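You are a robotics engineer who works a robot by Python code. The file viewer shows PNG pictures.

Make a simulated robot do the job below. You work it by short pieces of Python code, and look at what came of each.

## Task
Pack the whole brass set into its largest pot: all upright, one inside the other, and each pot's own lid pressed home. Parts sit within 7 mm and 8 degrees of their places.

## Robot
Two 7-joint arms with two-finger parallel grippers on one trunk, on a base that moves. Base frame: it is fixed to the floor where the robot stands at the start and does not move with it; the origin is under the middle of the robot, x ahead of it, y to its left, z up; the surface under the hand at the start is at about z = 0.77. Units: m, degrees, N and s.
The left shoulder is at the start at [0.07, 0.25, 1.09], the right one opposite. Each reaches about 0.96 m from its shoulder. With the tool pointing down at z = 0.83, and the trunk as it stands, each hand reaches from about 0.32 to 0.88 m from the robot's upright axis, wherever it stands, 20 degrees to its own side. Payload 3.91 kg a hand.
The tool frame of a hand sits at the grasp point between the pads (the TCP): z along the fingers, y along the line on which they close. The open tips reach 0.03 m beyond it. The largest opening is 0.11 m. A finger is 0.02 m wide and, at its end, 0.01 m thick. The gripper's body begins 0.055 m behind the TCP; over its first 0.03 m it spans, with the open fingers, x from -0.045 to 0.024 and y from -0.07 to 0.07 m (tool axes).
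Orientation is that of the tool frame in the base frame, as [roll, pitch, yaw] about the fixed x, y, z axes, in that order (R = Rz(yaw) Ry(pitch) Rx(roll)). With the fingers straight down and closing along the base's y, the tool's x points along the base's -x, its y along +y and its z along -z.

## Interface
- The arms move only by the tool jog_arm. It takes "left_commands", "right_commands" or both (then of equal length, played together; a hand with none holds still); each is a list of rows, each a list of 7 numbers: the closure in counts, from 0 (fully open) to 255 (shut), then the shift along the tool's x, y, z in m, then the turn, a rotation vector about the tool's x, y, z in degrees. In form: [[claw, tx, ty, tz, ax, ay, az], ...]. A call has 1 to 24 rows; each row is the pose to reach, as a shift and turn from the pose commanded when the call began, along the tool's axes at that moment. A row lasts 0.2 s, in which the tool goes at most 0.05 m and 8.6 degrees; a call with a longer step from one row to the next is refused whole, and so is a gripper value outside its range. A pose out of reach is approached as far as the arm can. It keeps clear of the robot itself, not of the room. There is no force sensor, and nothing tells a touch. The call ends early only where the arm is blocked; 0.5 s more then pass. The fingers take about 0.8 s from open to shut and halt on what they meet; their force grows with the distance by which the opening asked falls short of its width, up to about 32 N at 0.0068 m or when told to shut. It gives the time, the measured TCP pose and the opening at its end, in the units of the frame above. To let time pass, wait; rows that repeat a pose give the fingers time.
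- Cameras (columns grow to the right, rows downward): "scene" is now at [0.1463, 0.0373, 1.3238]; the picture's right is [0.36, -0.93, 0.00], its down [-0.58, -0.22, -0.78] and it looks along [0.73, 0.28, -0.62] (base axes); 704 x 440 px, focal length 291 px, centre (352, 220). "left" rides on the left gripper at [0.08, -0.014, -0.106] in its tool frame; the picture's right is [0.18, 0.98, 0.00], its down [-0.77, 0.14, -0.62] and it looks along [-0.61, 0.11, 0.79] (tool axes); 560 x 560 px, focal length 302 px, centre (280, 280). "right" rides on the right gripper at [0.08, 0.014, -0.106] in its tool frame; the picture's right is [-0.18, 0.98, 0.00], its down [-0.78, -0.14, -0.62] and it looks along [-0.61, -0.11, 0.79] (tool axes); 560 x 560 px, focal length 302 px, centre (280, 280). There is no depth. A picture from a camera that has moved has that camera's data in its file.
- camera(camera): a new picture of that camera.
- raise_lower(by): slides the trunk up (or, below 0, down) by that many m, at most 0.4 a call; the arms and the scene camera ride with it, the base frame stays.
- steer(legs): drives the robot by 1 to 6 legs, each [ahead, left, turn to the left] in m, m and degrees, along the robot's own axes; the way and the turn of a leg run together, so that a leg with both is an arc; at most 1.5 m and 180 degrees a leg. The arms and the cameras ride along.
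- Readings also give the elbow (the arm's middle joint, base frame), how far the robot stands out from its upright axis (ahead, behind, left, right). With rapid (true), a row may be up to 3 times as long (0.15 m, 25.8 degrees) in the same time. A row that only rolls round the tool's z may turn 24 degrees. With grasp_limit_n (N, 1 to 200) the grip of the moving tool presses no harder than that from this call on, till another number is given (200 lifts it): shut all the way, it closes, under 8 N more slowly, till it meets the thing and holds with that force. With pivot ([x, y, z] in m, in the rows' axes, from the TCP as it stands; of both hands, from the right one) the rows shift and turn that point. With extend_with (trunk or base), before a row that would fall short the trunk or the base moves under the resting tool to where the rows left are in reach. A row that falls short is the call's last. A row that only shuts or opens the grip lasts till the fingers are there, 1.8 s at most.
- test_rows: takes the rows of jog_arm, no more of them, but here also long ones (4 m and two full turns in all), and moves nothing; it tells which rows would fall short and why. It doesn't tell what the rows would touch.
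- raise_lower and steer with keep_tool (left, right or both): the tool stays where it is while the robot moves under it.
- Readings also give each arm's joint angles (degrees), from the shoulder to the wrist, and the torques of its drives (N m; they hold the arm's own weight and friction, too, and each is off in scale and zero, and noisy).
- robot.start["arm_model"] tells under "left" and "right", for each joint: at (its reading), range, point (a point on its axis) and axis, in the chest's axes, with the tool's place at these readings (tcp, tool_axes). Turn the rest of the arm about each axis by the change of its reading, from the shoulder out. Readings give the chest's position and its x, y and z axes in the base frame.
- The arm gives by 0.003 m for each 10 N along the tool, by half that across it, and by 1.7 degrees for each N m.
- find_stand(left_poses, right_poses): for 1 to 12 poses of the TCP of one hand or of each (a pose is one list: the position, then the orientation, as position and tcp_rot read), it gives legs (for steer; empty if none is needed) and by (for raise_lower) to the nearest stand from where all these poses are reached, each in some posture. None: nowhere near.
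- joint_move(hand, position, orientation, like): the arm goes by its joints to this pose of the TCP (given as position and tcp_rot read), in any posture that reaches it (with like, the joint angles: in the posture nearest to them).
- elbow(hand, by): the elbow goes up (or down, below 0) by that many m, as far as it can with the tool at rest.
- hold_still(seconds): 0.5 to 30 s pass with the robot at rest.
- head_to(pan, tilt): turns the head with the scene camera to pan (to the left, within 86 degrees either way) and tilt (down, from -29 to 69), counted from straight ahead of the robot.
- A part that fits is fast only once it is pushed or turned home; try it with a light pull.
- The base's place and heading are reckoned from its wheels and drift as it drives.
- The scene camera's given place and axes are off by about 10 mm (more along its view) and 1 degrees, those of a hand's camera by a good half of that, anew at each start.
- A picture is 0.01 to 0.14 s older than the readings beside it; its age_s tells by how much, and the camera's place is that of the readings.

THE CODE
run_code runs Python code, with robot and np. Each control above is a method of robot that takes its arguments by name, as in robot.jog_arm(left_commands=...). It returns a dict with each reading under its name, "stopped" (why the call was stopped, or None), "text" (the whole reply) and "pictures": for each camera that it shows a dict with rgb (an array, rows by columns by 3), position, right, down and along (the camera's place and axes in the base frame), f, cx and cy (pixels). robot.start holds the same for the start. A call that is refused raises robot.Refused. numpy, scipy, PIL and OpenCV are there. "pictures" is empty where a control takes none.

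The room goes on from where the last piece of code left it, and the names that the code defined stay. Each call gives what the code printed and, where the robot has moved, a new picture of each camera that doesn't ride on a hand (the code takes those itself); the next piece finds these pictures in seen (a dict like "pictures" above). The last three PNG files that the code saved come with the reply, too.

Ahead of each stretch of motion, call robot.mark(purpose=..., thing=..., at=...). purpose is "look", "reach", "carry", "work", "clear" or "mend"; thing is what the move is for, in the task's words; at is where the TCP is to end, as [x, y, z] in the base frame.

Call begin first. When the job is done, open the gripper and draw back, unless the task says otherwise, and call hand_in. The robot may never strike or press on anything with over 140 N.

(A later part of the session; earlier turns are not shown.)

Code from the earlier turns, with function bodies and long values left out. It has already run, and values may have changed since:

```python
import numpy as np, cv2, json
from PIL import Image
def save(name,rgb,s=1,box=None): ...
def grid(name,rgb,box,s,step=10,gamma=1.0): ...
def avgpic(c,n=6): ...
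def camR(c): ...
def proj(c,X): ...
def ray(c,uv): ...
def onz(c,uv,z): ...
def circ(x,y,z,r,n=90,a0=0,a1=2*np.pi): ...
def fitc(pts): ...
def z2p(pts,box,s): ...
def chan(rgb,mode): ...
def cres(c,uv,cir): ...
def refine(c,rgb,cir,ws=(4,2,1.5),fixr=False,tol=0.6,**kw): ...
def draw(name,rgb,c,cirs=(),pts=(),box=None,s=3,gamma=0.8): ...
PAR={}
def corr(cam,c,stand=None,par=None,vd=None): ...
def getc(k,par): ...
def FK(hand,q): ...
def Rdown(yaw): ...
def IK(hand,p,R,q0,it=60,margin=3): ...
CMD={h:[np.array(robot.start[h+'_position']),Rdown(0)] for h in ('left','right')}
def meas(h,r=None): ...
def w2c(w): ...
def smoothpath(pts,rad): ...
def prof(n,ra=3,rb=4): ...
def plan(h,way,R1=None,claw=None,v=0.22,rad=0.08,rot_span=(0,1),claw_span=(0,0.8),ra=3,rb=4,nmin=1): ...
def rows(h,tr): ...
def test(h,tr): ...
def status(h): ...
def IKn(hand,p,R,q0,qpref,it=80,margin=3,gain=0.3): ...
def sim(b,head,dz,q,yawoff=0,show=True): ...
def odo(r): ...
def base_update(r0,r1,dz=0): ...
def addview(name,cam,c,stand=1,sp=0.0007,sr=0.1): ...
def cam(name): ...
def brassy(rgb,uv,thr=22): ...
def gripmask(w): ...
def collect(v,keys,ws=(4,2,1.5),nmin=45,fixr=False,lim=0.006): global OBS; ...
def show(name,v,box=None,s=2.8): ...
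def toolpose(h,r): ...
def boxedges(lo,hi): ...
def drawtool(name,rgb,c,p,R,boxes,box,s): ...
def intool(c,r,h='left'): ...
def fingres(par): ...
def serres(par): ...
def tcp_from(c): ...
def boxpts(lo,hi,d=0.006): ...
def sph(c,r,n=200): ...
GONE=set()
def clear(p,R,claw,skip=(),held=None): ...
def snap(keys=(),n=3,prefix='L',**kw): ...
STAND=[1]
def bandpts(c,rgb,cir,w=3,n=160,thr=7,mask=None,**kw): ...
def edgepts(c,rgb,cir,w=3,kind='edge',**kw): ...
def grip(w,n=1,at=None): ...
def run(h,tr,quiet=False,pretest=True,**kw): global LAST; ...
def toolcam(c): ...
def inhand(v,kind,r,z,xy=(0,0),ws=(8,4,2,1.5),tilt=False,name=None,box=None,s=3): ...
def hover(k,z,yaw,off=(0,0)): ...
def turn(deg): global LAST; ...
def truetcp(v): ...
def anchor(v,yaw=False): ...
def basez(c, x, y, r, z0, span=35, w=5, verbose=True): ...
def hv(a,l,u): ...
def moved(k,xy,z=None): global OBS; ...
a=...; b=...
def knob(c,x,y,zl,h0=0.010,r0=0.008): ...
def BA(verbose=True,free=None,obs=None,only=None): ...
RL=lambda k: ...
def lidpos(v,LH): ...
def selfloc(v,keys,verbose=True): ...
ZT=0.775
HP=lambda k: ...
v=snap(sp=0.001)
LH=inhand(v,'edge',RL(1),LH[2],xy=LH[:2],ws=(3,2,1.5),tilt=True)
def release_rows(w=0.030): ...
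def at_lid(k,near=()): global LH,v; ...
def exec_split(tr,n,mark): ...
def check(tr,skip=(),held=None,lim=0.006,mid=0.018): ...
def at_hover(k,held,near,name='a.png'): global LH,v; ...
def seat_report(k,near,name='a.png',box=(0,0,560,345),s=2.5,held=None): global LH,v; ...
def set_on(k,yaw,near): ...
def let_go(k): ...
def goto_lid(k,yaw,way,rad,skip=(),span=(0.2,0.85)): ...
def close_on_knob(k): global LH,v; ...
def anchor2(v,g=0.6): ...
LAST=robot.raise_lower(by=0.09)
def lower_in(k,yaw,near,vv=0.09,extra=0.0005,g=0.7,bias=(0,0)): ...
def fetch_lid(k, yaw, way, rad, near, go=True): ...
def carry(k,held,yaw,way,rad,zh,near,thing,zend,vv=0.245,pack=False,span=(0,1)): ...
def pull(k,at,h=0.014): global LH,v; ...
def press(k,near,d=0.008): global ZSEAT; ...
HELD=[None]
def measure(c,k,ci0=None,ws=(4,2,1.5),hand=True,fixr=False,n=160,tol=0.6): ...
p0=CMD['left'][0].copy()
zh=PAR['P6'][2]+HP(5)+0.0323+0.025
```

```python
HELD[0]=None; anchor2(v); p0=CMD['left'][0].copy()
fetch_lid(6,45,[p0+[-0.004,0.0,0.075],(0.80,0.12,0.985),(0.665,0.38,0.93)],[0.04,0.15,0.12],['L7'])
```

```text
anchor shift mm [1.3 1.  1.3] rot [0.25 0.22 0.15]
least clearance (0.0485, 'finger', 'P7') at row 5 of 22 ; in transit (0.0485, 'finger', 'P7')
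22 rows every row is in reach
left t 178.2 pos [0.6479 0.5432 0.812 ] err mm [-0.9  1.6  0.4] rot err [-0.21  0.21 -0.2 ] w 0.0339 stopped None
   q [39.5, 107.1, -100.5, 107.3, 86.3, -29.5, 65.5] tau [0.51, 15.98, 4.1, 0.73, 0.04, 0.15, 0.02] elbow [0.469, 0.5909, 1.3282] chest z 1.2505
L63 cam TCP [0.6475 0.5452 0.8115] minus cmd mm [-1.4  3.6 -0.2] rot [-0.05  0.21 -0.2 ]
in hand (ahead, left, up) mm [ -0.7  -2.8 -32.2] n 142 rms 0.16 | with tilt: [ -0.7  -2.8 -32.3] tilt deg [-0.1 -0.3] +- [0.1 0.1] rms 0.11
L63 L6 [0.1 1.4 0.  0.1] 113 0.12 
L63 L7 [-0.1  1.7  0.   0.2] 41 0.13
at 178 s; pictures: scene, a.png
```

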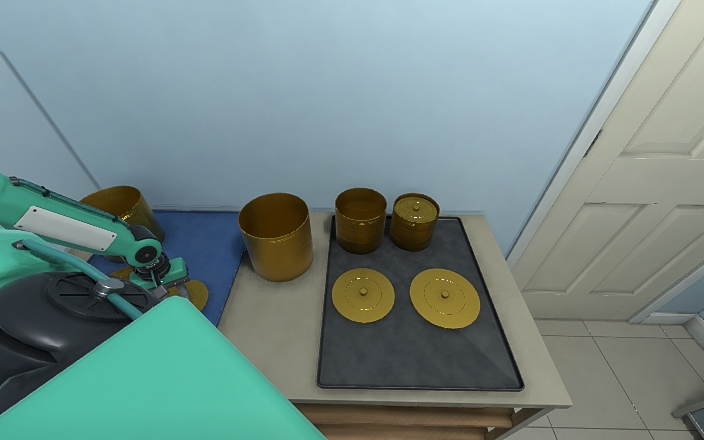

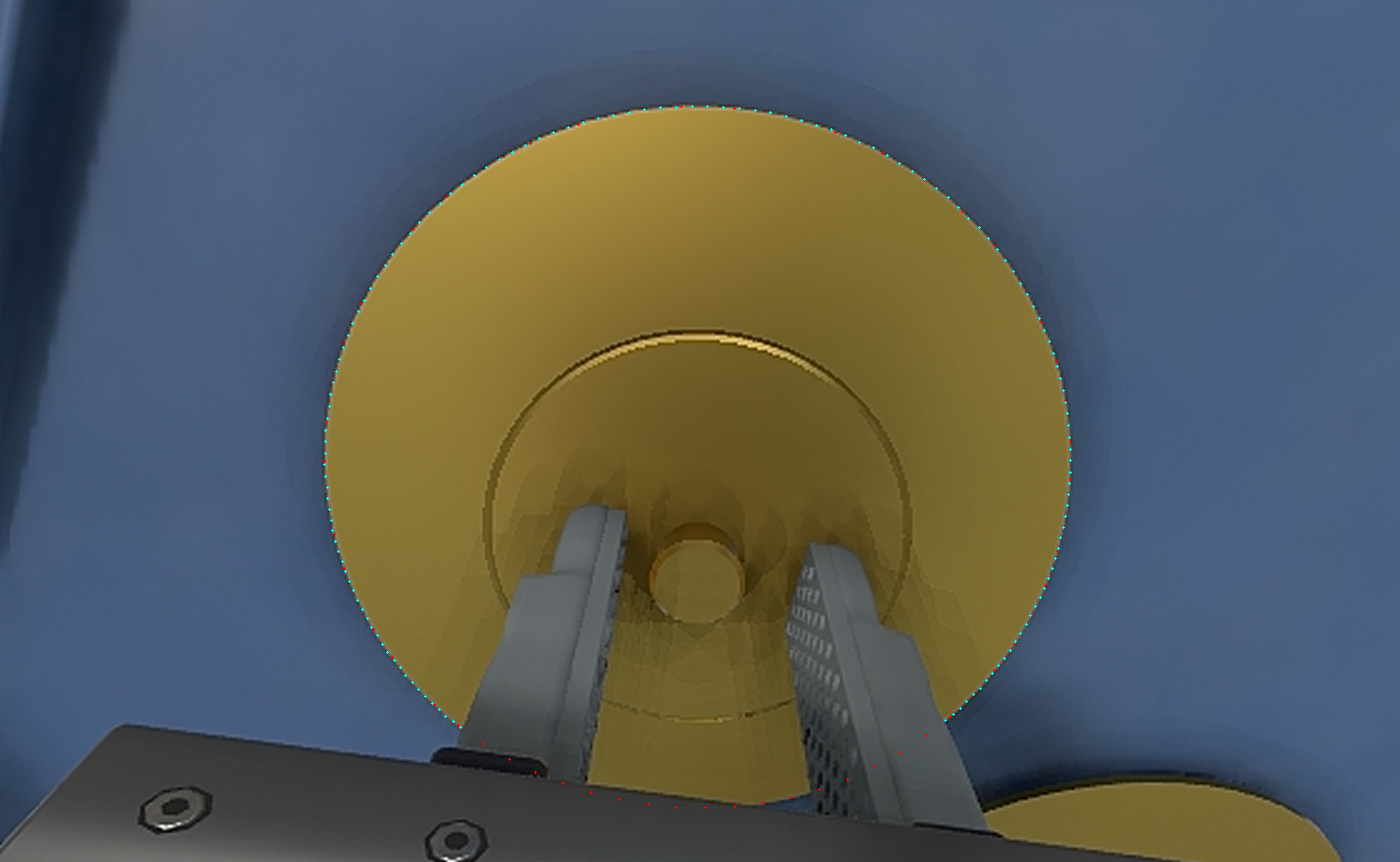

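```python
close_on_knob(6); HELD[0]=6; p0=CMD['left'][0].copy()
carry(6,6,0,[p0+[0,-0.004,0.06],(0.665,0.33,0.95),(0.86,0.07,1.015)],[0.04,0.12,0.15],PAR['P6'][2]+0.0324+0.08,['P7','L8','L9'],"lid 6",PAR['P6'][2]+0.035)
```

```text
anchor shift mm [-1.7  2.1 -0.3] rot [-0.1   0.23 -0.21]
L64 cam TCP [0.6506 0.5399 0.8115] minus cmd mm [ 1.9 -2.2 -0.6] rot [-0.03  0.42  0.05]
in hand (ahead, left, up) mm [ -0.6  -0.  -32.3] n 150 rms 0.18 | with tilt: [ -0.6   0.1 -32.4] tilt deg [-0.2 -0.3] +- [0.1 0.1] rms 0.11
width 0.0162
least clearance (0.0233, 'held', 'P9') at row 10 of 21 ; in transit (0.0233, 'held', 'P9')
21 rows every row is in reach
left t 185.2 pos [ 1.0942 -0.0012  1.0114] err mm [ 3.9 -3.1 -0.3] rot err [0.2 0.1 0.2] w 0.0162 stopped None
   q [77.8, 25.1, -68.1, 47.6, 70.7, -94.5, 39.8] tau [30.28, 1.8, 6.84, 3.55, -0.03, 0.09, -0.04] elbow [0.7931, 0.2235, 1.1799] chest z 1.2519
L65 cam TCP [ 1.0937e+00 -9.0000e-04  1.0119e+00] minus cmd mm [ 3.3 -2.7  0.2] rot [0.22 0.26 0.18]
in hand (ahead, left, up) mm [ -0.6  -0.  -32.5] n 117 rms 0.22 | with tilt: [ -0.6   0.1 -32.4] tilt deg [-0.2 -0.2] +- [0.1 0.1] rms 0.20
L65 P7 [0.2 0.1 0.  0.4] 60 0.09 
P6 [1.0898 0.0018 0.8993 0.0686] +- [0.6 0.5 0.5 0.1]
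v_L65 [-0.0001  0.0007 -0.0006 -0.0003  0.0005  0.    ] +- [0.5 0.4 0.6 1.5 1.6 1.7]
lid top centre minus rim centre mm [ 3.2 -1.7 79.5]
at 185 s; pictures: scene, a.png
```

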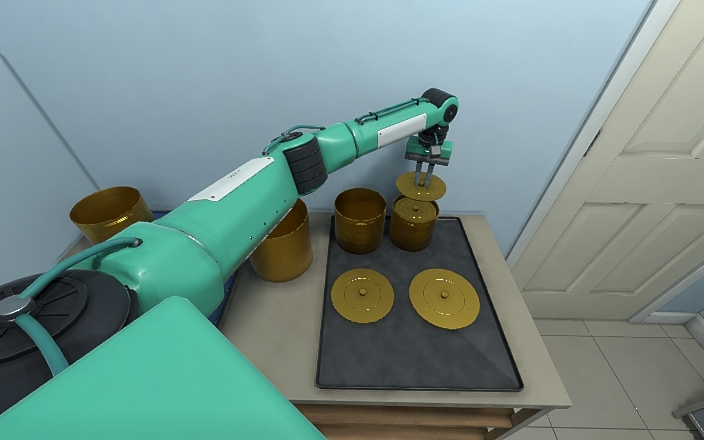

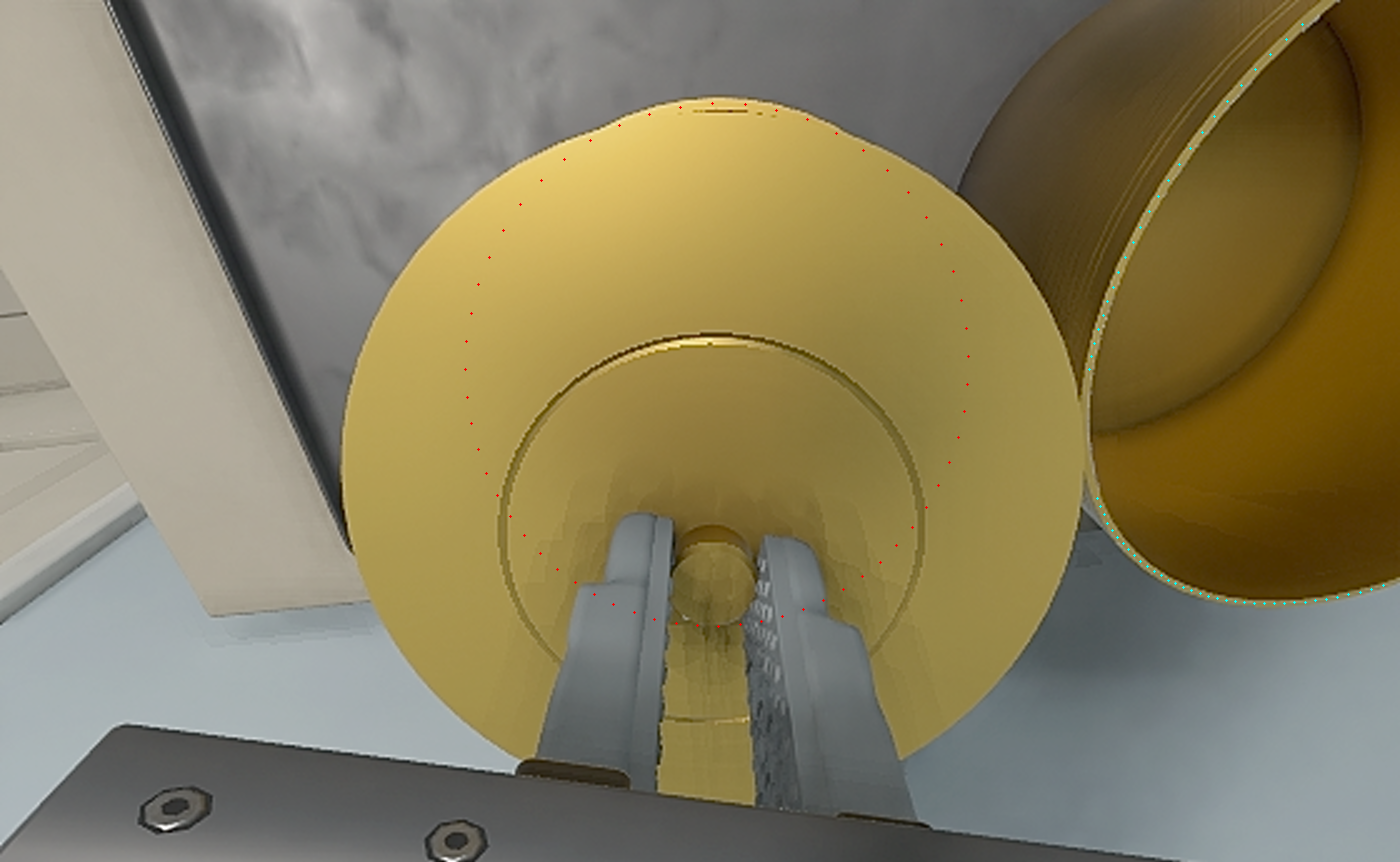

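```python
def anchor2(v,g=0.6):
    g=np.broadcast_to(g,2); old=CMD['left'][0].copy(); anchor(v,yaw=True); CMD['left'][0]=old+np.r_[g,0.9]*(CMD['left'][0]-old)
def set_on(k,yaw,near,g=0.6):
    anchor2(v,g); zs=PAR['P%d'%k][2]+0.0026-LH[2]
    tgt=hover('P%d'%k,zs-0.002,yaw,LH[:2]); p0=CMD['left'][0]
    tr=plan('left',[np.r_[tgt[:2],zs+0.6*(p0[2]-zs)],tgt],Rdown(yaw),v=0.08,rad=0.01,rb=5,ra=2)
    check(tr,skip=['P%d'%k]); run('left',tr); seat_report(k,near)
set_on(6,0,['P7'],g=(1.05,0.3))
```

```text
anchor shift mm [ 3.4 -1.9 -0.5] rot [0.2  0.28 0.23]
least clearance (0.0689, 'wrist', 'wall') at row 1 of 9 ; in transit None
left t 187.3 pos [ 1.0904e+00 -8.0000e-04  9.3440e-01] err mm [ 0.  -2.6  2. ] rot err [0.2 0.1 0.3] w 0.0162 stopped None
   q [73.3, 24.1, -70.5, 44.8, 70.5, -87.8, 38.7] tau [25.56, 1.48, 5.19, 2.8, -0.11, 0.18, -0.05] elbow [0.791, 0.2188, 1.1479] chest z 1.2482
L66 cam TCP [1.0912e+00 6.0000e-04 9.3370e-01] minus cmd mm [ 0.8 -1.3  1.4] rot [0.32 0.26 0.19]
L66 P7 [ 0.2 -1.4  0.  -0.2] 42 0.11 
in hand (ahead, left, up) mm [ -0.6  -0.  -32.4] n 138 rms 0.17 | with tilt: [ -0.6   0.1 -32.4] tilt deg [-0.2 -0.3] +- [0.1 0.1] rms 0.12
lid top centre minus rim centre mm [0.5 0.1 2.4] give mm [ 0.7 -0.1  1.7]
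at 187 s; pictures: scene, a.png
```

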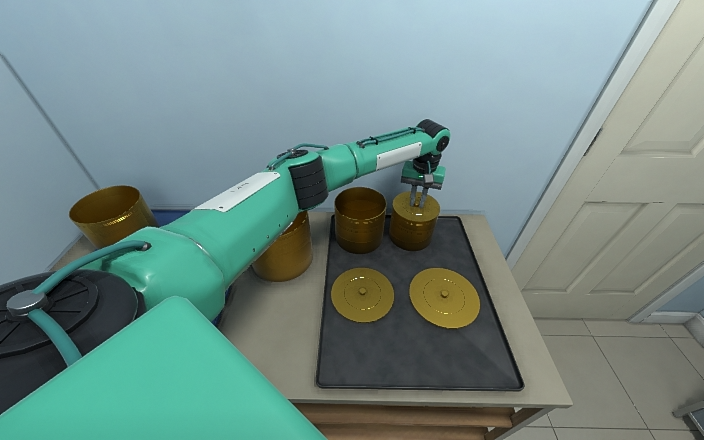

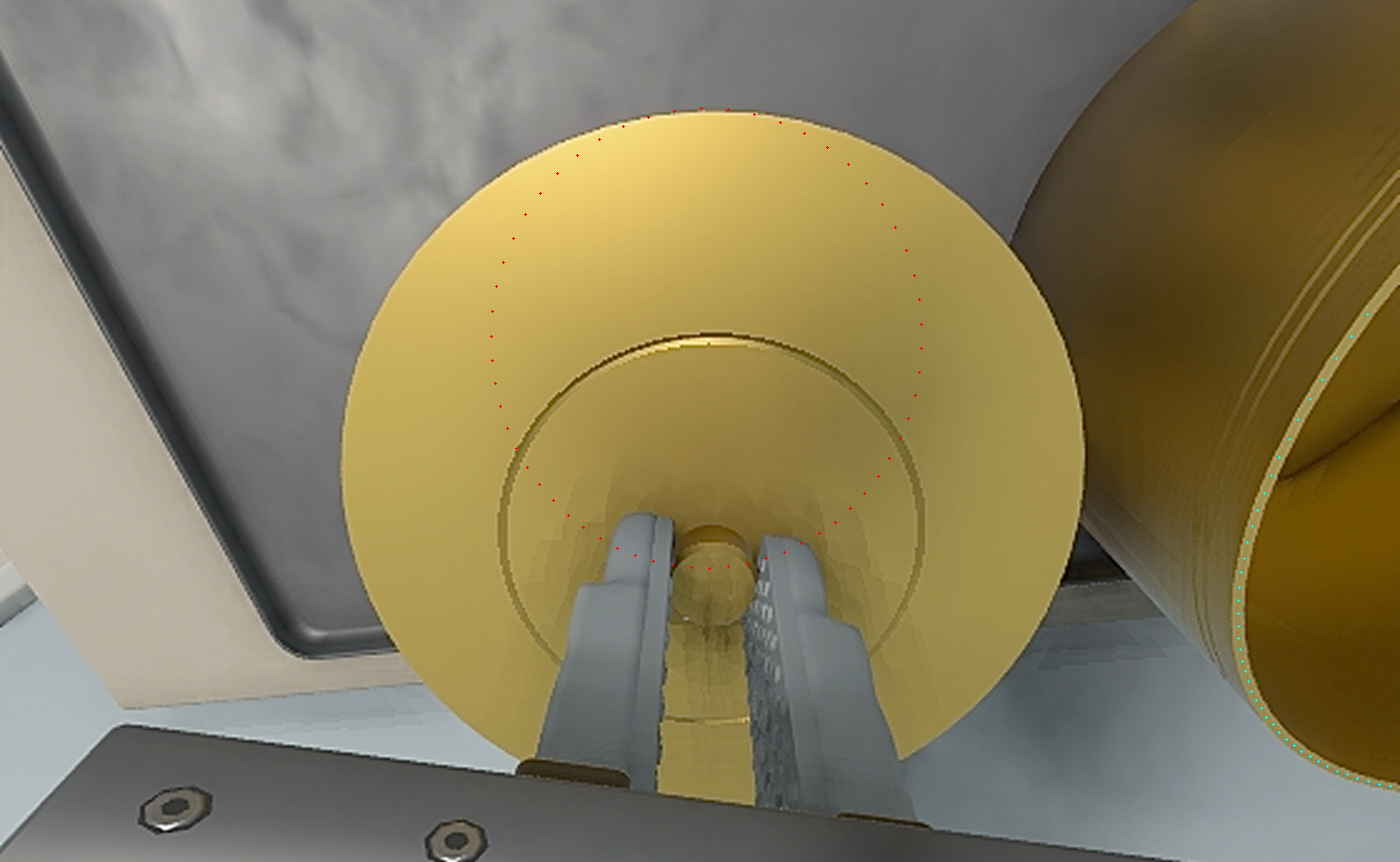

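```python
def pull(k,at,h=0.017):
    global v,LH
    p0=CMD['left'][0].copy(); R=CMD['left'][1]; q=lambda z: np.r_[p0[:2],z]
    robot.mark(purpose="carry",thing="closed pot %d"%k,at=[float(x) for x in at])
    Sa=avgpic('scene',3)
    run('left',[(255,q(ZSEAT-0.003),R),(255,q(ZSEAT+0.004),R),(255,q(ZSEAT+0.011),R),(255,q(ZSEAT+h),R)])
    v=snap(sp=0.001); LH=inhand(v,'edge',RL(k),LH[2],xy=LH[:2],ws=(3,2,1.5),tilt=True)
    print('risen mm',round((truetcp(v)[0][2]-ZSEAT)*1000,1),'width',LAST['left_width'])
    Sb=avgpic('scene',3); x,y,z,r=PAR['P%d'%k]; ims=[]
    for S in (Sa,Sb):
        cs=corr('scene',S,STAND[0]); u=proj(cs,[x,y,(z+ZT)/2])[0].round()
        ims.append(draw(None,S['rgb'],cs,[(x,y,ZT if k<9 else 0.772,r+.0013)],box=(u[0]-60,u[1]-65,u[0]+60,u[1]+55),s=6,gamma=0.6))
    Image.fromarray(np.hstack(ims)).save('c.png')
press(6,['P7']); pull(6,hover('P7',0.938,0))
```

```text
left t 188.0 pos [ 1.0902e+00 -5.0000e-04  9.3430e-01] err mm [-0.2 -2.3  9.9] rot err [-0.  0.  0.] w 0.0162 stopped None
   q [73.2, 23.8, -70.3, 44.1, 70.4, -87.5, 38.0] tau [16.84, 0.63, 2.13, 1.16, 0.05, 0.59, -0.14] elbow [0.7879, 0.2165, 1.1498] chest z 1.2493
L67 cam TCP [1.0903 0.0017 0.9351] minus cmd mm [-0.1 -0.1 10.8] rot [ 0.04  0.05 -0.11]
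L67 P7 [-0.   1.3  0.   0.5] 42 0.08 
in hand (ahead, left, up) mm [ -0.6   0.1 -32.2] n 138 rms 0.12 | with tilt: [ -0.7   0.1 -32.2] tilt deg [-0.  -0.1] +- [0.1 0.1] rms 0.11
lid top centre minus rim centre mm [ 0.  -0.1  3. ] give mm [ 0.1 -0.1 10.2]
left t 189.2 pos [1.0919 0.0019 0.9511] err mm [ 1.5  0.1 -0.4] rot err [ 0.2  0.1 -0.2] w 0.0162 stopped None
   q [74.2, 24.7, -69.7, 46.1, 70.4, -89.5, 38.6] tau [30.92, 1.33, 6.8, 3.35, 0.06, 0.02, -0.06] elbow [0.7894, 0.2224, 1.154] chest z 1.2473
L68 cam TCP [1.0918 0.0022 0.9505] minus cmd mm [ 1.4  0.4 -1. ] rot [ 0.21  0.26 -0.34]
in hand (ahead, left, up) mm [ -0.6   0.  -32.2] n 137 rms 0.20 | with tilt: [ -0.7   0.1 -32.3] tilt deg [-0.1 -0.4] +- [0.1 0.1] rms 0.16
risen mm 16.0 width 0.0162
at 189 s; pictures: scene, c.png
```

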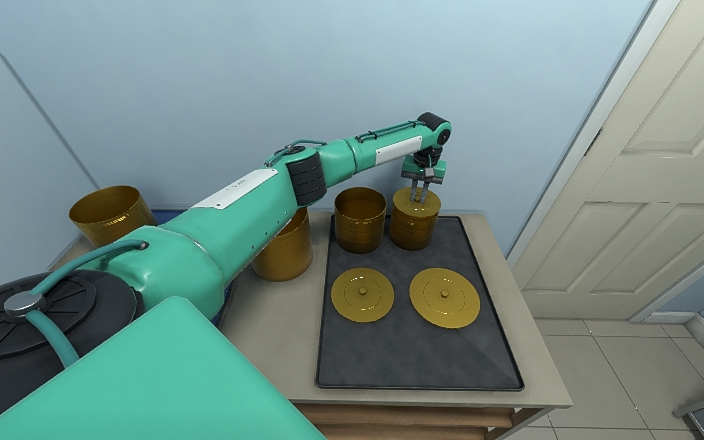

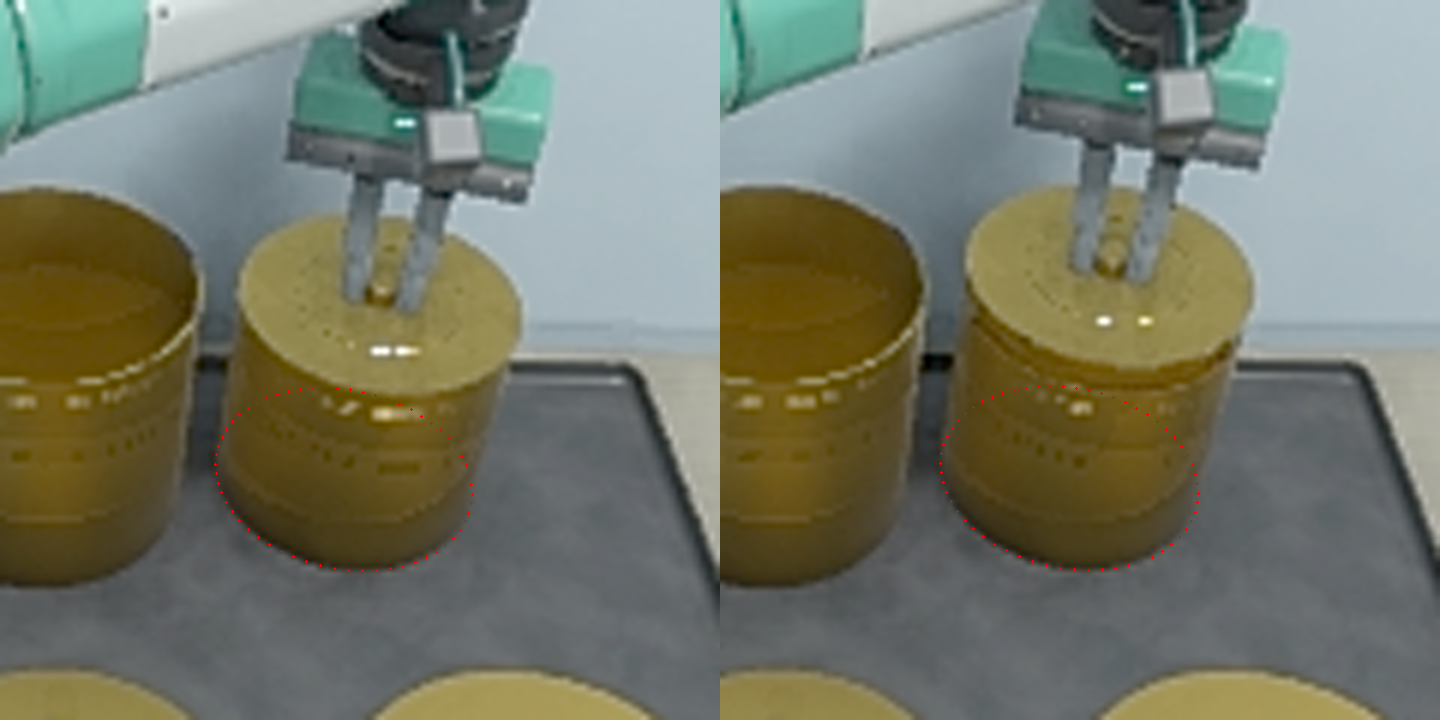

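```python
import inspect
S=avgpic('scene',3); Lc=avgpic('left',3)
Image.fromarray(np.clip(S['rgb'],0,255).astype(np.uint8)).resize((1408,880),Image.LANCZOS).save('a.png')
Image.fromarray(np.clip(Lc['rgb'],0,255).astype(np.uint8)).resize((1120,1120),Image.LANCZOS).save('b.png')
```

```text
at 189 s; pictures: a.png, b.png
```

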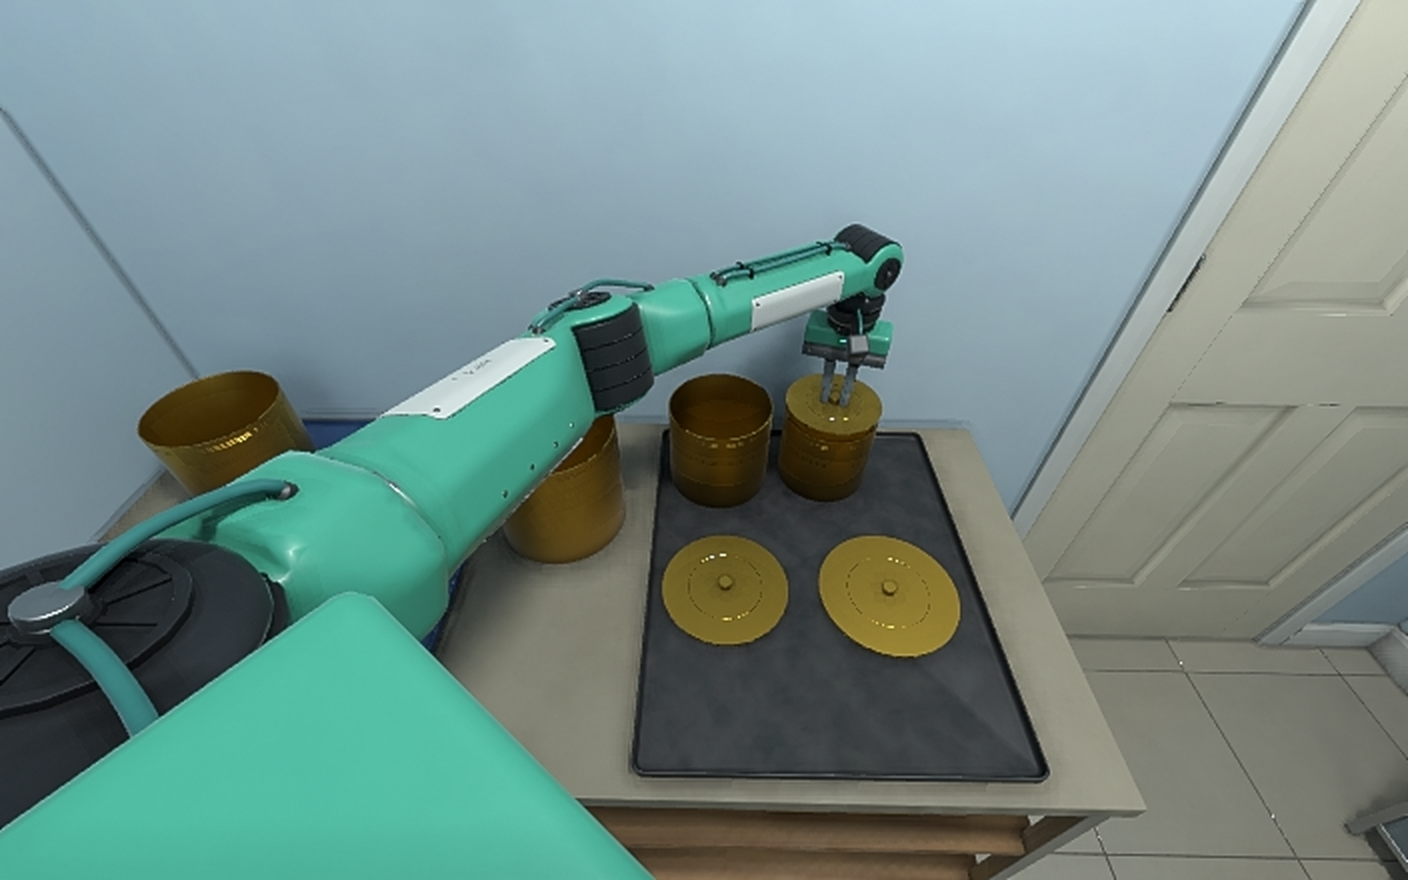

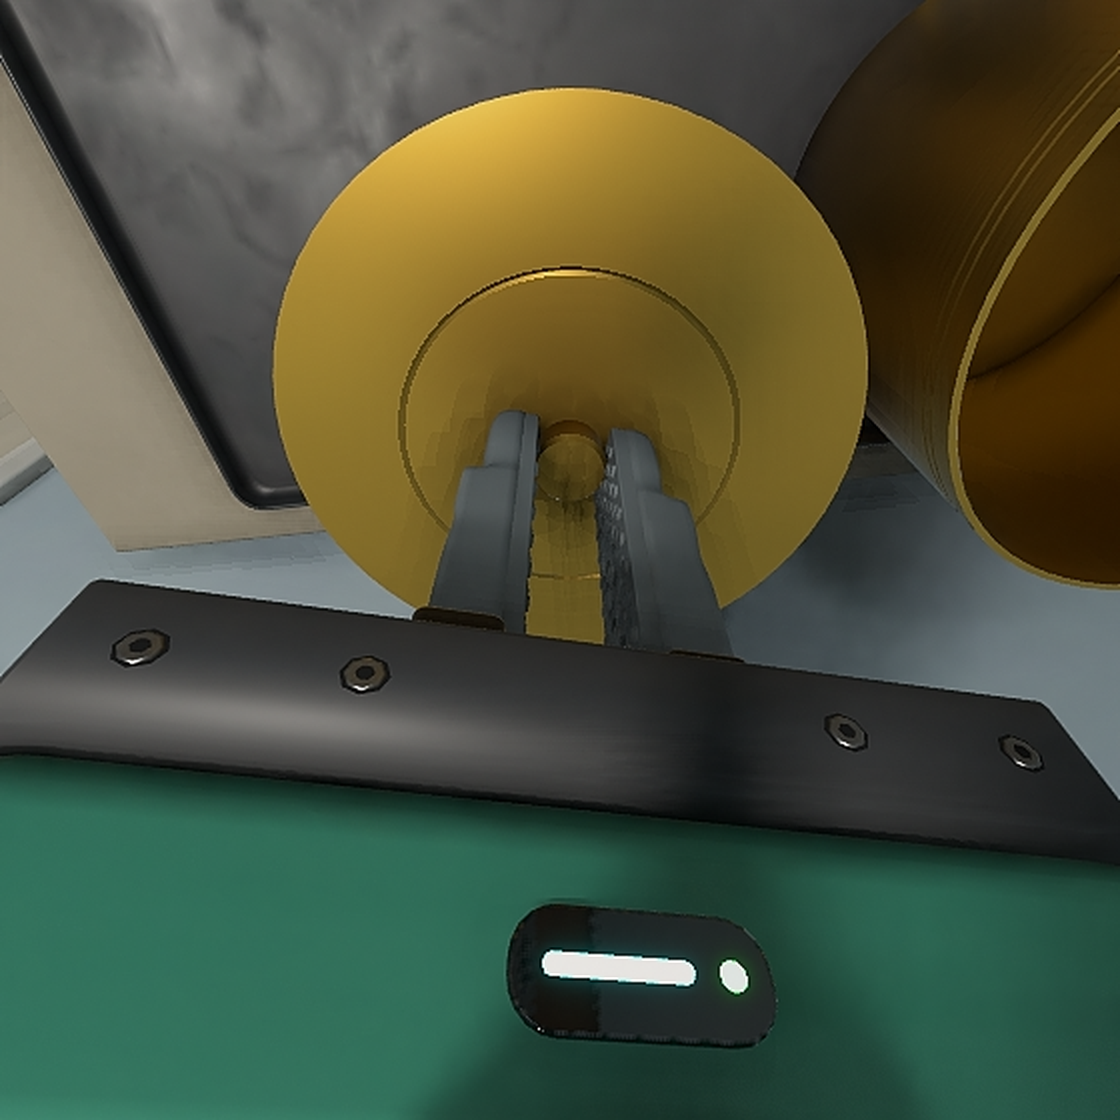

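```python
S=avgpic('scene',8); cs=corr('scene',S,STAND[0])
circ=[]
for k in (6,7):
    x,y,z,r=PAR['P%d'%k]; circ+=[(x,y,z,r),(x,y,ZT,r+.0013)]
lp=lidpos(v,LH); circ.append((*lp,RL(6)))
u=proj(cs,[1.06,0.08,0.87])[0].round()
box=(u[0]-65,u[1]-50,u[0]+65,u[1]+45)
a=draw(None,S['rgb'],cs,circ,box=box,s=9,gamma=0.6); b=draw(None,S['rgb'],cs,[],box=box,s=9,gamma=0.6)
Image.fromarray(np.vstack([a,b])).save('a.png')
print(lp-PAR['P6'][:3]); print({k:np.round(PAR[k],4) for k in PAR if k[0] in 'PL' and k[1:] in '6789'})
```

```text
Traceback (most recent call last):
  File "code91", line 8, in <module>
    a=draw(None,S['rgb'],cs,circ,box=box,s=9,gamma=0.6); b=draw(None,S['rgb'],cs,[],box=box,s=9,gamma=0.6)
  File "code5", line 52, in draw
    X=circ(*ci,n=60)
TypeError: 'list' object is not callable
at 189 s; pictures: none, as the robot has not moved
```

```python
import linecache
def circ(x,y,z,r,n=90,a0=0,a1=2*np.pi):
    a=np.linspace(a0,a1,n,endpoint=False); return np.c_[x+r*np.cos(a),y+r*np.sin(a),np.full(n,z)]
S=avgpic('scene',8); cs=corr('scene',S,STAND[0])
cl_=[]
for k_ in (6,7):
    x,y,z,r=PAR['P%d'%k_]; cl_+=[(x,y,z,r),(x,y,ZT,r+.0013)]
lp_=lidpos(v,LH); cl_.append((*lp_,RL(6)))
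u_=proj(cs,[1.06,0.08,0.87])[0].round()
box_=(u_[0]-65,u_[1]-50,u_[0]+65,u_[1]+45)
a_=draw(None,S['rgb'],cs,cl_,box=box_,s=9,gamma=0.6); b_=draw(None,S['rgb'],cs,[],box=box_,s=9,gamma=0.6)
Image.fromarray(np.vstack([a_,b_])).save('a.png')
print(lp_-PAR['P6'][:3]); print({k:np.round(PAR[k],4) for k in PAR if k[0] in 'PL' and k[1:] in ('6','7','8','9')})
```

```text
[0.00138118 0.00076679 0.0189629 ]
{'L6': array([0.6485, 0.5412]), 'L7': array([0.635 , 0.7194]), 'L8': array([0.8262, 0.088 ]), 'L9': array([ 0.8873, -0.1242]), 'P6': array([1.0898, 0.0018, 0.8993, 0.0686]), 'P7': array([1.0324, 0.1602, 0.9176, 0.0761]), 'P8': array([0.7808, 0.8303, 0.9354, 0.0835]), 'P9': array([0.8778, 0.3569, 0.9491, 0.0911])}
at 189 s; pictures: a.png
```

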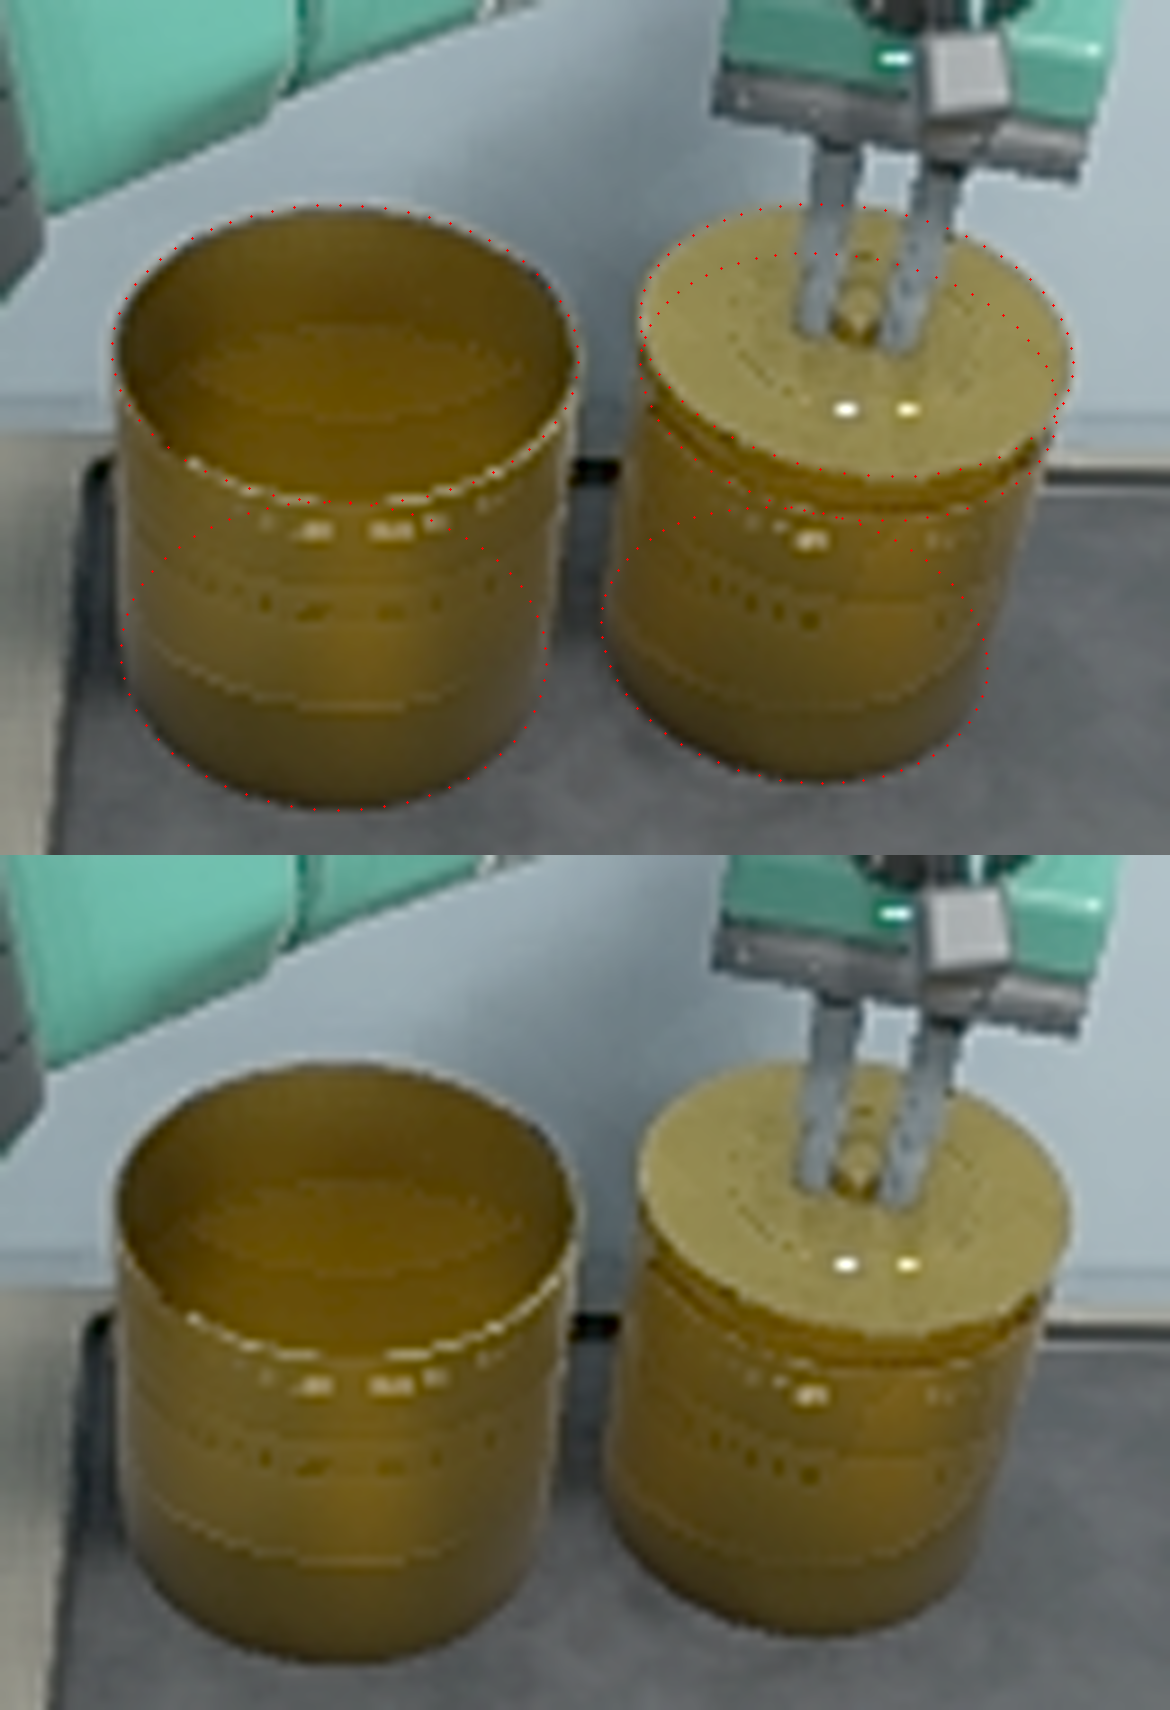

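```python
robot.mark(purpose="mend",thing="lid 6",at=[float(PAR['P6'][0]),float(PAR['P6'][1]),float(ZSEAT)])
set_on(6,0,['P7'],g=(1.0,0.4))
print(LAST['left_joint torques'],LAST['left_position'],LAST['left_tcp_rot'])
```

```text
anchor shift mm [ 1.6  0.6 -1. ] rot [ 0.21  0.26 -0.29]
least clearance (0.071, 'wrist', 'wall') at row 1 of 2 ; in transit None
left t 189.8 pos [1.0896 0.0011 0.9352] err mm [-0.9 -0.7  3.1] rot err [0.1 0.1 0.3] w 0.0162 stopped None
   q [72.9, 24.4, -69.6, 45.6, 69.8, -88.2, 38.9] tau [25.27, 1.16, 5.28, 3.31, 0.36, -0.85, -0.02] elbow [0.7872, 0.2181, 1.144] chest z 1.2474
L69 cam TCP [1.0901 0.0015 0.9352] minus cmd mm [-0.3 -0.3  3. ] rot [0.25 0.28 0.21]
L69 P7 [-0.1  0.6  0.   0.7] 43 0.09 
in hand (ahead, left, up) mm [ -0.6  -0.  -32.2] n 138 rms 0.16 | with tilt: [ -0.6   0.  -32.2] tilt deg [-0.2 -0.3] +- [0.1 0.1] rms 0.11
lid top centre minus rim centre mm [-0.3  0.6  3. ] give mm [-0.2  0.5  2.4]
[25.27, 1.16, 5.28, 3.31, 0.36, -0.85, -0.02] [1.0896, 0.0011, 0.9352] [179.9, -0.1, -179.7]
at 190 s; pictures: scene, a.png
```

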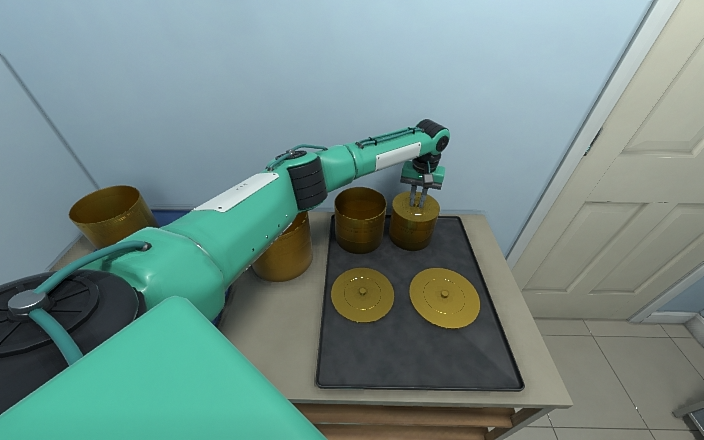

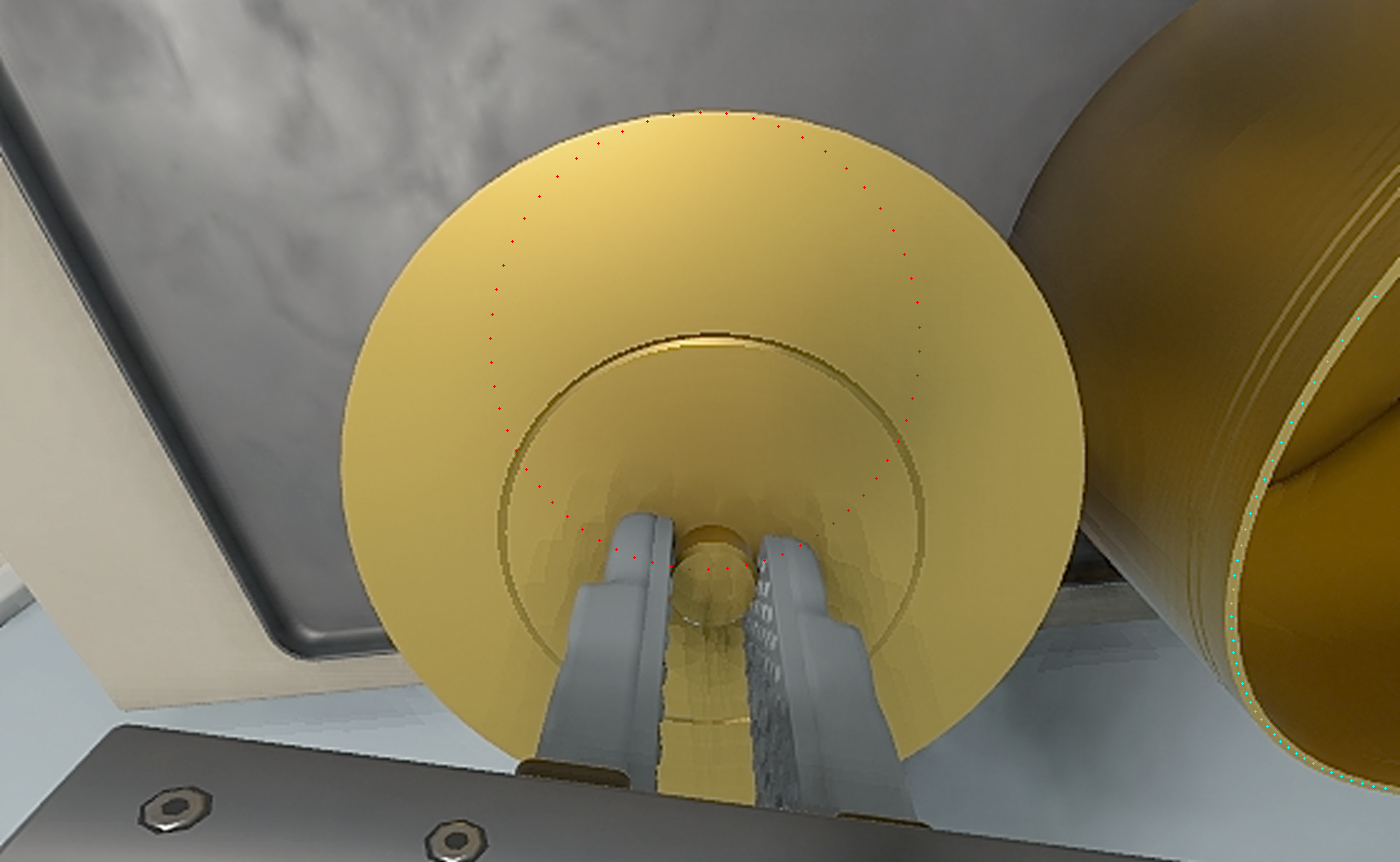

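```python
def press(k,near,d=0.016,n=3):
    global ZSEAT
    p0=CMD['left'][0].copy(); R=CMD['left'][1]
    robot.mark(purpose="work",thing="lid %d"%k,at=[float(x) for x in truetcp(v)[0]])
    run('left',[(255,p0-[0,0,d*(i+1)/n],R) for i in range(n)]); seat_report(k,near,name=None); ZSEAT=truetcp(v)[0][2]
press(6,['P7'])
print(LAST['text'])
```

```text
left t 190.7 pos [1.0898 0.0011 0.9351] err mm [-0.7 -0.7 19. ] rot err [ 0.  -0.4  0.3] w 0.0162 stopped None
   q [72.7, 23.7, -69.3, 44.0, 69.4, -87.5, 38.1] tau [5.54, -2.29, -1.51, 0.57, 0.77, 0.1, -0.02] elbow [0.7893, 0.2131, 1.1441] chest z 1.2489
L70 cam TCP [1.0906e+00 8.0000e-04 9.3250e-01] minus cmd mm [ 0.2 -1.  16.4] rot [ 0.07 -0.21  0.23]
L70 P7 [-0.  -4.   0.  -1.1] 43 0.11 
in hand (ahead, left, up) mm [ -0.7   0.1 -32.2] n 139 rms 0.14 | with tilt: [ -0.7   0.1 -32.2] tilt deg [0.  0.2] +- [0.1 0.1] rms 0.13
lid top centre minus rim centre mm [0.4 1.  2.5] give mm [ 0.3  0.9 17.8]
t: 190.7
left_position: [1.0898, 0.0011, 0.9351]
left_tcp_rot: [180.0, 0.4, -179.7]
left_width: 0.0162
left_joint angles: [72.7, 23.7, -69.3, 44.0, 69.4, -87.5, 38.1]
left_joint torques: [5.54, -2.29, -1.51, 0.57, 0.77, 0.1, -0.02]
left_elbow: [0.7893, 0.2131, 1.1441]
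right_position: [0.3345, -0.617, 1.0955]
right_tcp_rot: [-179.9, 0.0, 160.0]
right_width: 0.1099
right_joint angles: [91.9, 113.6, -84.6, 129.8, -86.1, 96.0, -163.6]
right_joint torques: [-0.04, -0.53, 6.76, -2.13, -0.01, -0.22, 0.2]
right_elbow: [-0.0292, -0.5706, 1.2467]
left joints allow a turn about the tool's z of: [210.0, -140.0]
trunk travel left (down, up): [-0.685, 0.255]
robot x, y, heading: [0.2475, -0.0067, -20.1]
stands out: [0.835, 0.29, 0.469, 0.693]
chest position: [0.2486, -0.0112, 1.2489]
chest axes: [[0.9403, -0.3403, 0.0008], [0.3403, 0.9403, 0.0021], [-0.0015, -0.0017, 1.0]]
head pan, tilt: [38.0, 44.0]
at 191 s; pictures: scene
```

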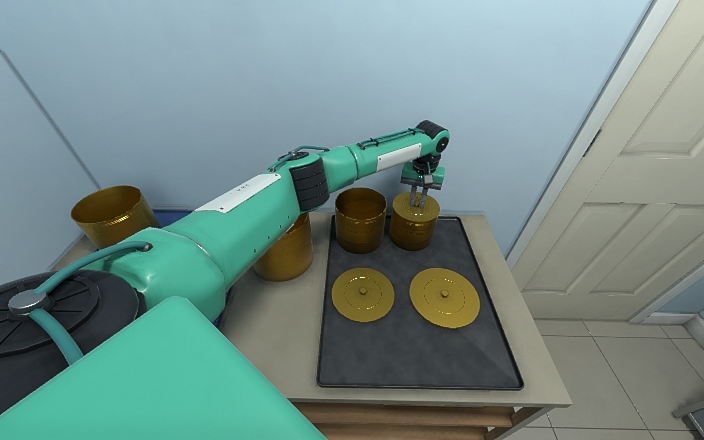

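```python
pull(6,[PAR['P7'][0],PAR['P7'][1],PAR['P7'][2]+0.02],h=0.02)
```

```text
left t 192.0 pos [1.0896 0.0016 0.9545] err mm [-0.9 -0.2  0.6] rot err [0.1 0.  0.3] w 0.0162 stopped None
   q [74.4, 25.2, -70.3, 47.3, 71.0, -89.8, 39.9] tau [29.83, 2.1, 7.09, 3.44, 0.01, -0.08, -0.07] elbow [0.7902, 0.2225, 1.1562] chest z 1.2469
L71 cam TCP [1.0897 0.0018 0.9535] minus cmd mm [-0.8  0.  -0.5] rot [0.33 0.43 0.15]
in hand (ahead, left, up) mm [ -0.6  -0.  -32.2] n 136 rms 0.13 | with tilt: [ -0.7   0.1 -32.2] tilt deg [-0.2 -0.2] +- [0.1 0.1] rms 0.11
risen mm 19.5 width 0.0162
at 192 s; pictures: scene, c.png
```

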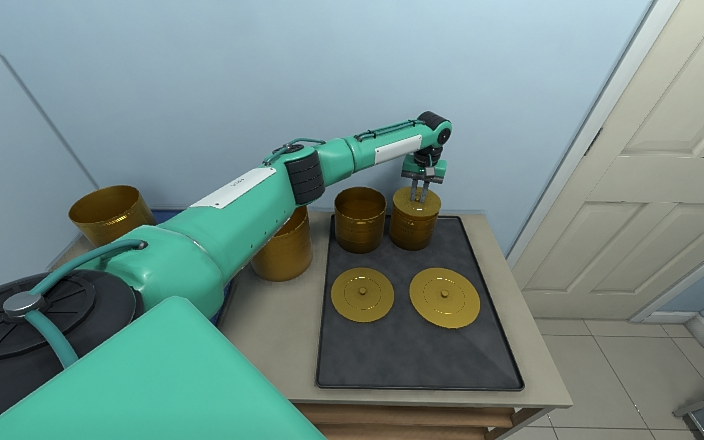

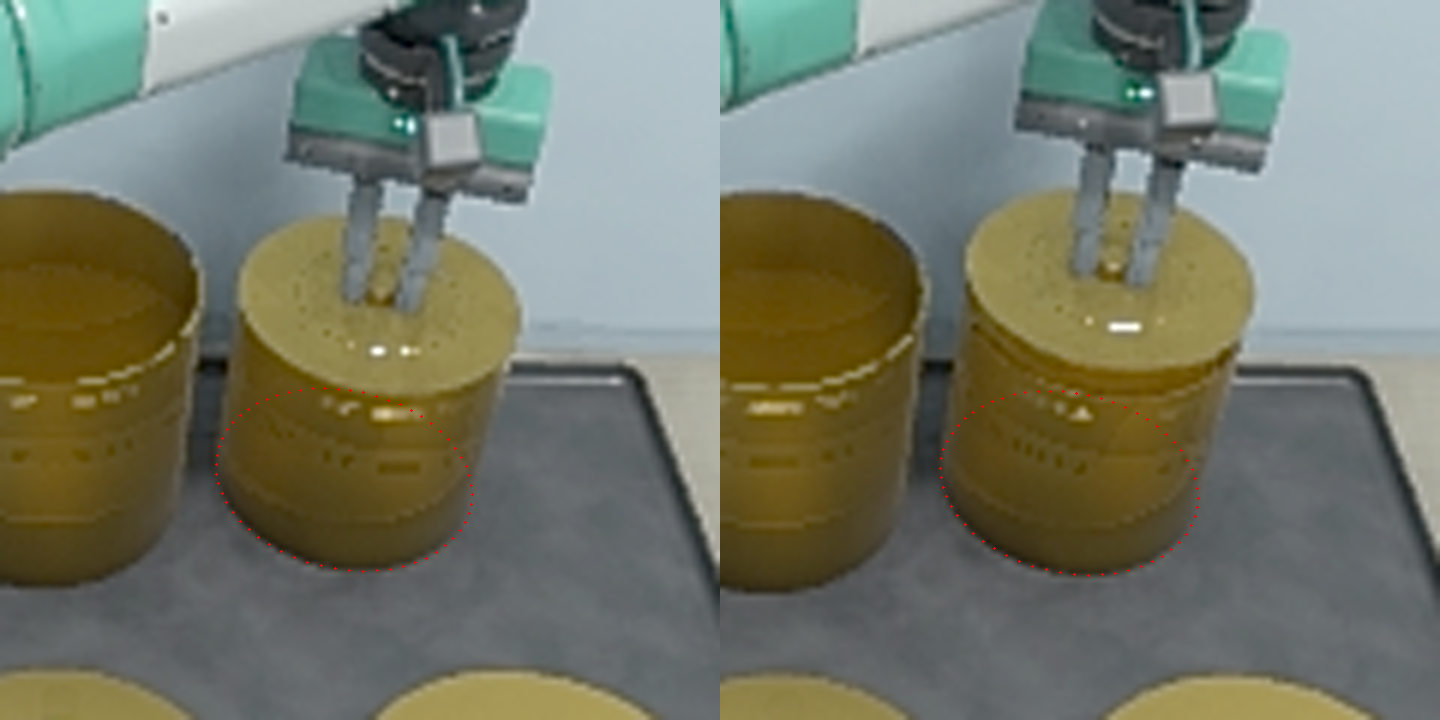

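```python
print('free hang: tau',LAST['left_joint torques'],'z err',LAST['left_position'][2]-CMD['left'][0][2])
robot.mark(purpose="mend",thing="lid 6",at=[float(PAR['P6'][0]),float(PAR['P6'][1]),float(ZSEAT)])
set_on(6,0,['P7'],g=(1.0,0.6))
```

```text
free hang: tau [29.83, 2.1, 7.09, 3.44, 0.01, -0.08, -0.07] z err 0.0005548597406132005
anchor shift mm [-0.6  0.3 -0.5] rot [0.33 0.43 0.2 ]
least clearance (0.0718, 'wrist', 'wall') at row 1 of 2 ; in transit None
left t 192.6 pos [1.0905e+00 9.0000e-04 9.3510e-01] err mm [ 0.1 -0.9  3. ] rot err [ 0.1 -0.1  0.3] w 0.0162 stopped None
   q [73.2, 24.3, -70.2, 45.4, 70.3, -88.0, 38.9] tau [24.9, 0.03, 5.22, 3.27, 0.39, -0.17, -0.05] elbow [0.7877, 0.2175, 1.15] chest z 1.2473
L72 cam TCP [1.0903 0.0016 0.9336] minus cmd mm [-0.2 -0.2  1.6] rot [0.25 0.31 0.21]
L72 P7 [-0.1 -1.7  0.  -0.6] 43 0.12 
in hand (ahead, left, up) mm [ -0.6  -0.  -32.2] n 138 rms 0.15 | with tilt: [ -0.6   0.  -32.2] tilt deg [-0.2 -0.3] +- [0.1 0.1] rms 0.11
lid top centre minus rim centre mm [-0.1  0.7  2.8] give mm [0.1 0.6 2.3]
at 193 s; pictures: scene, a.png
```

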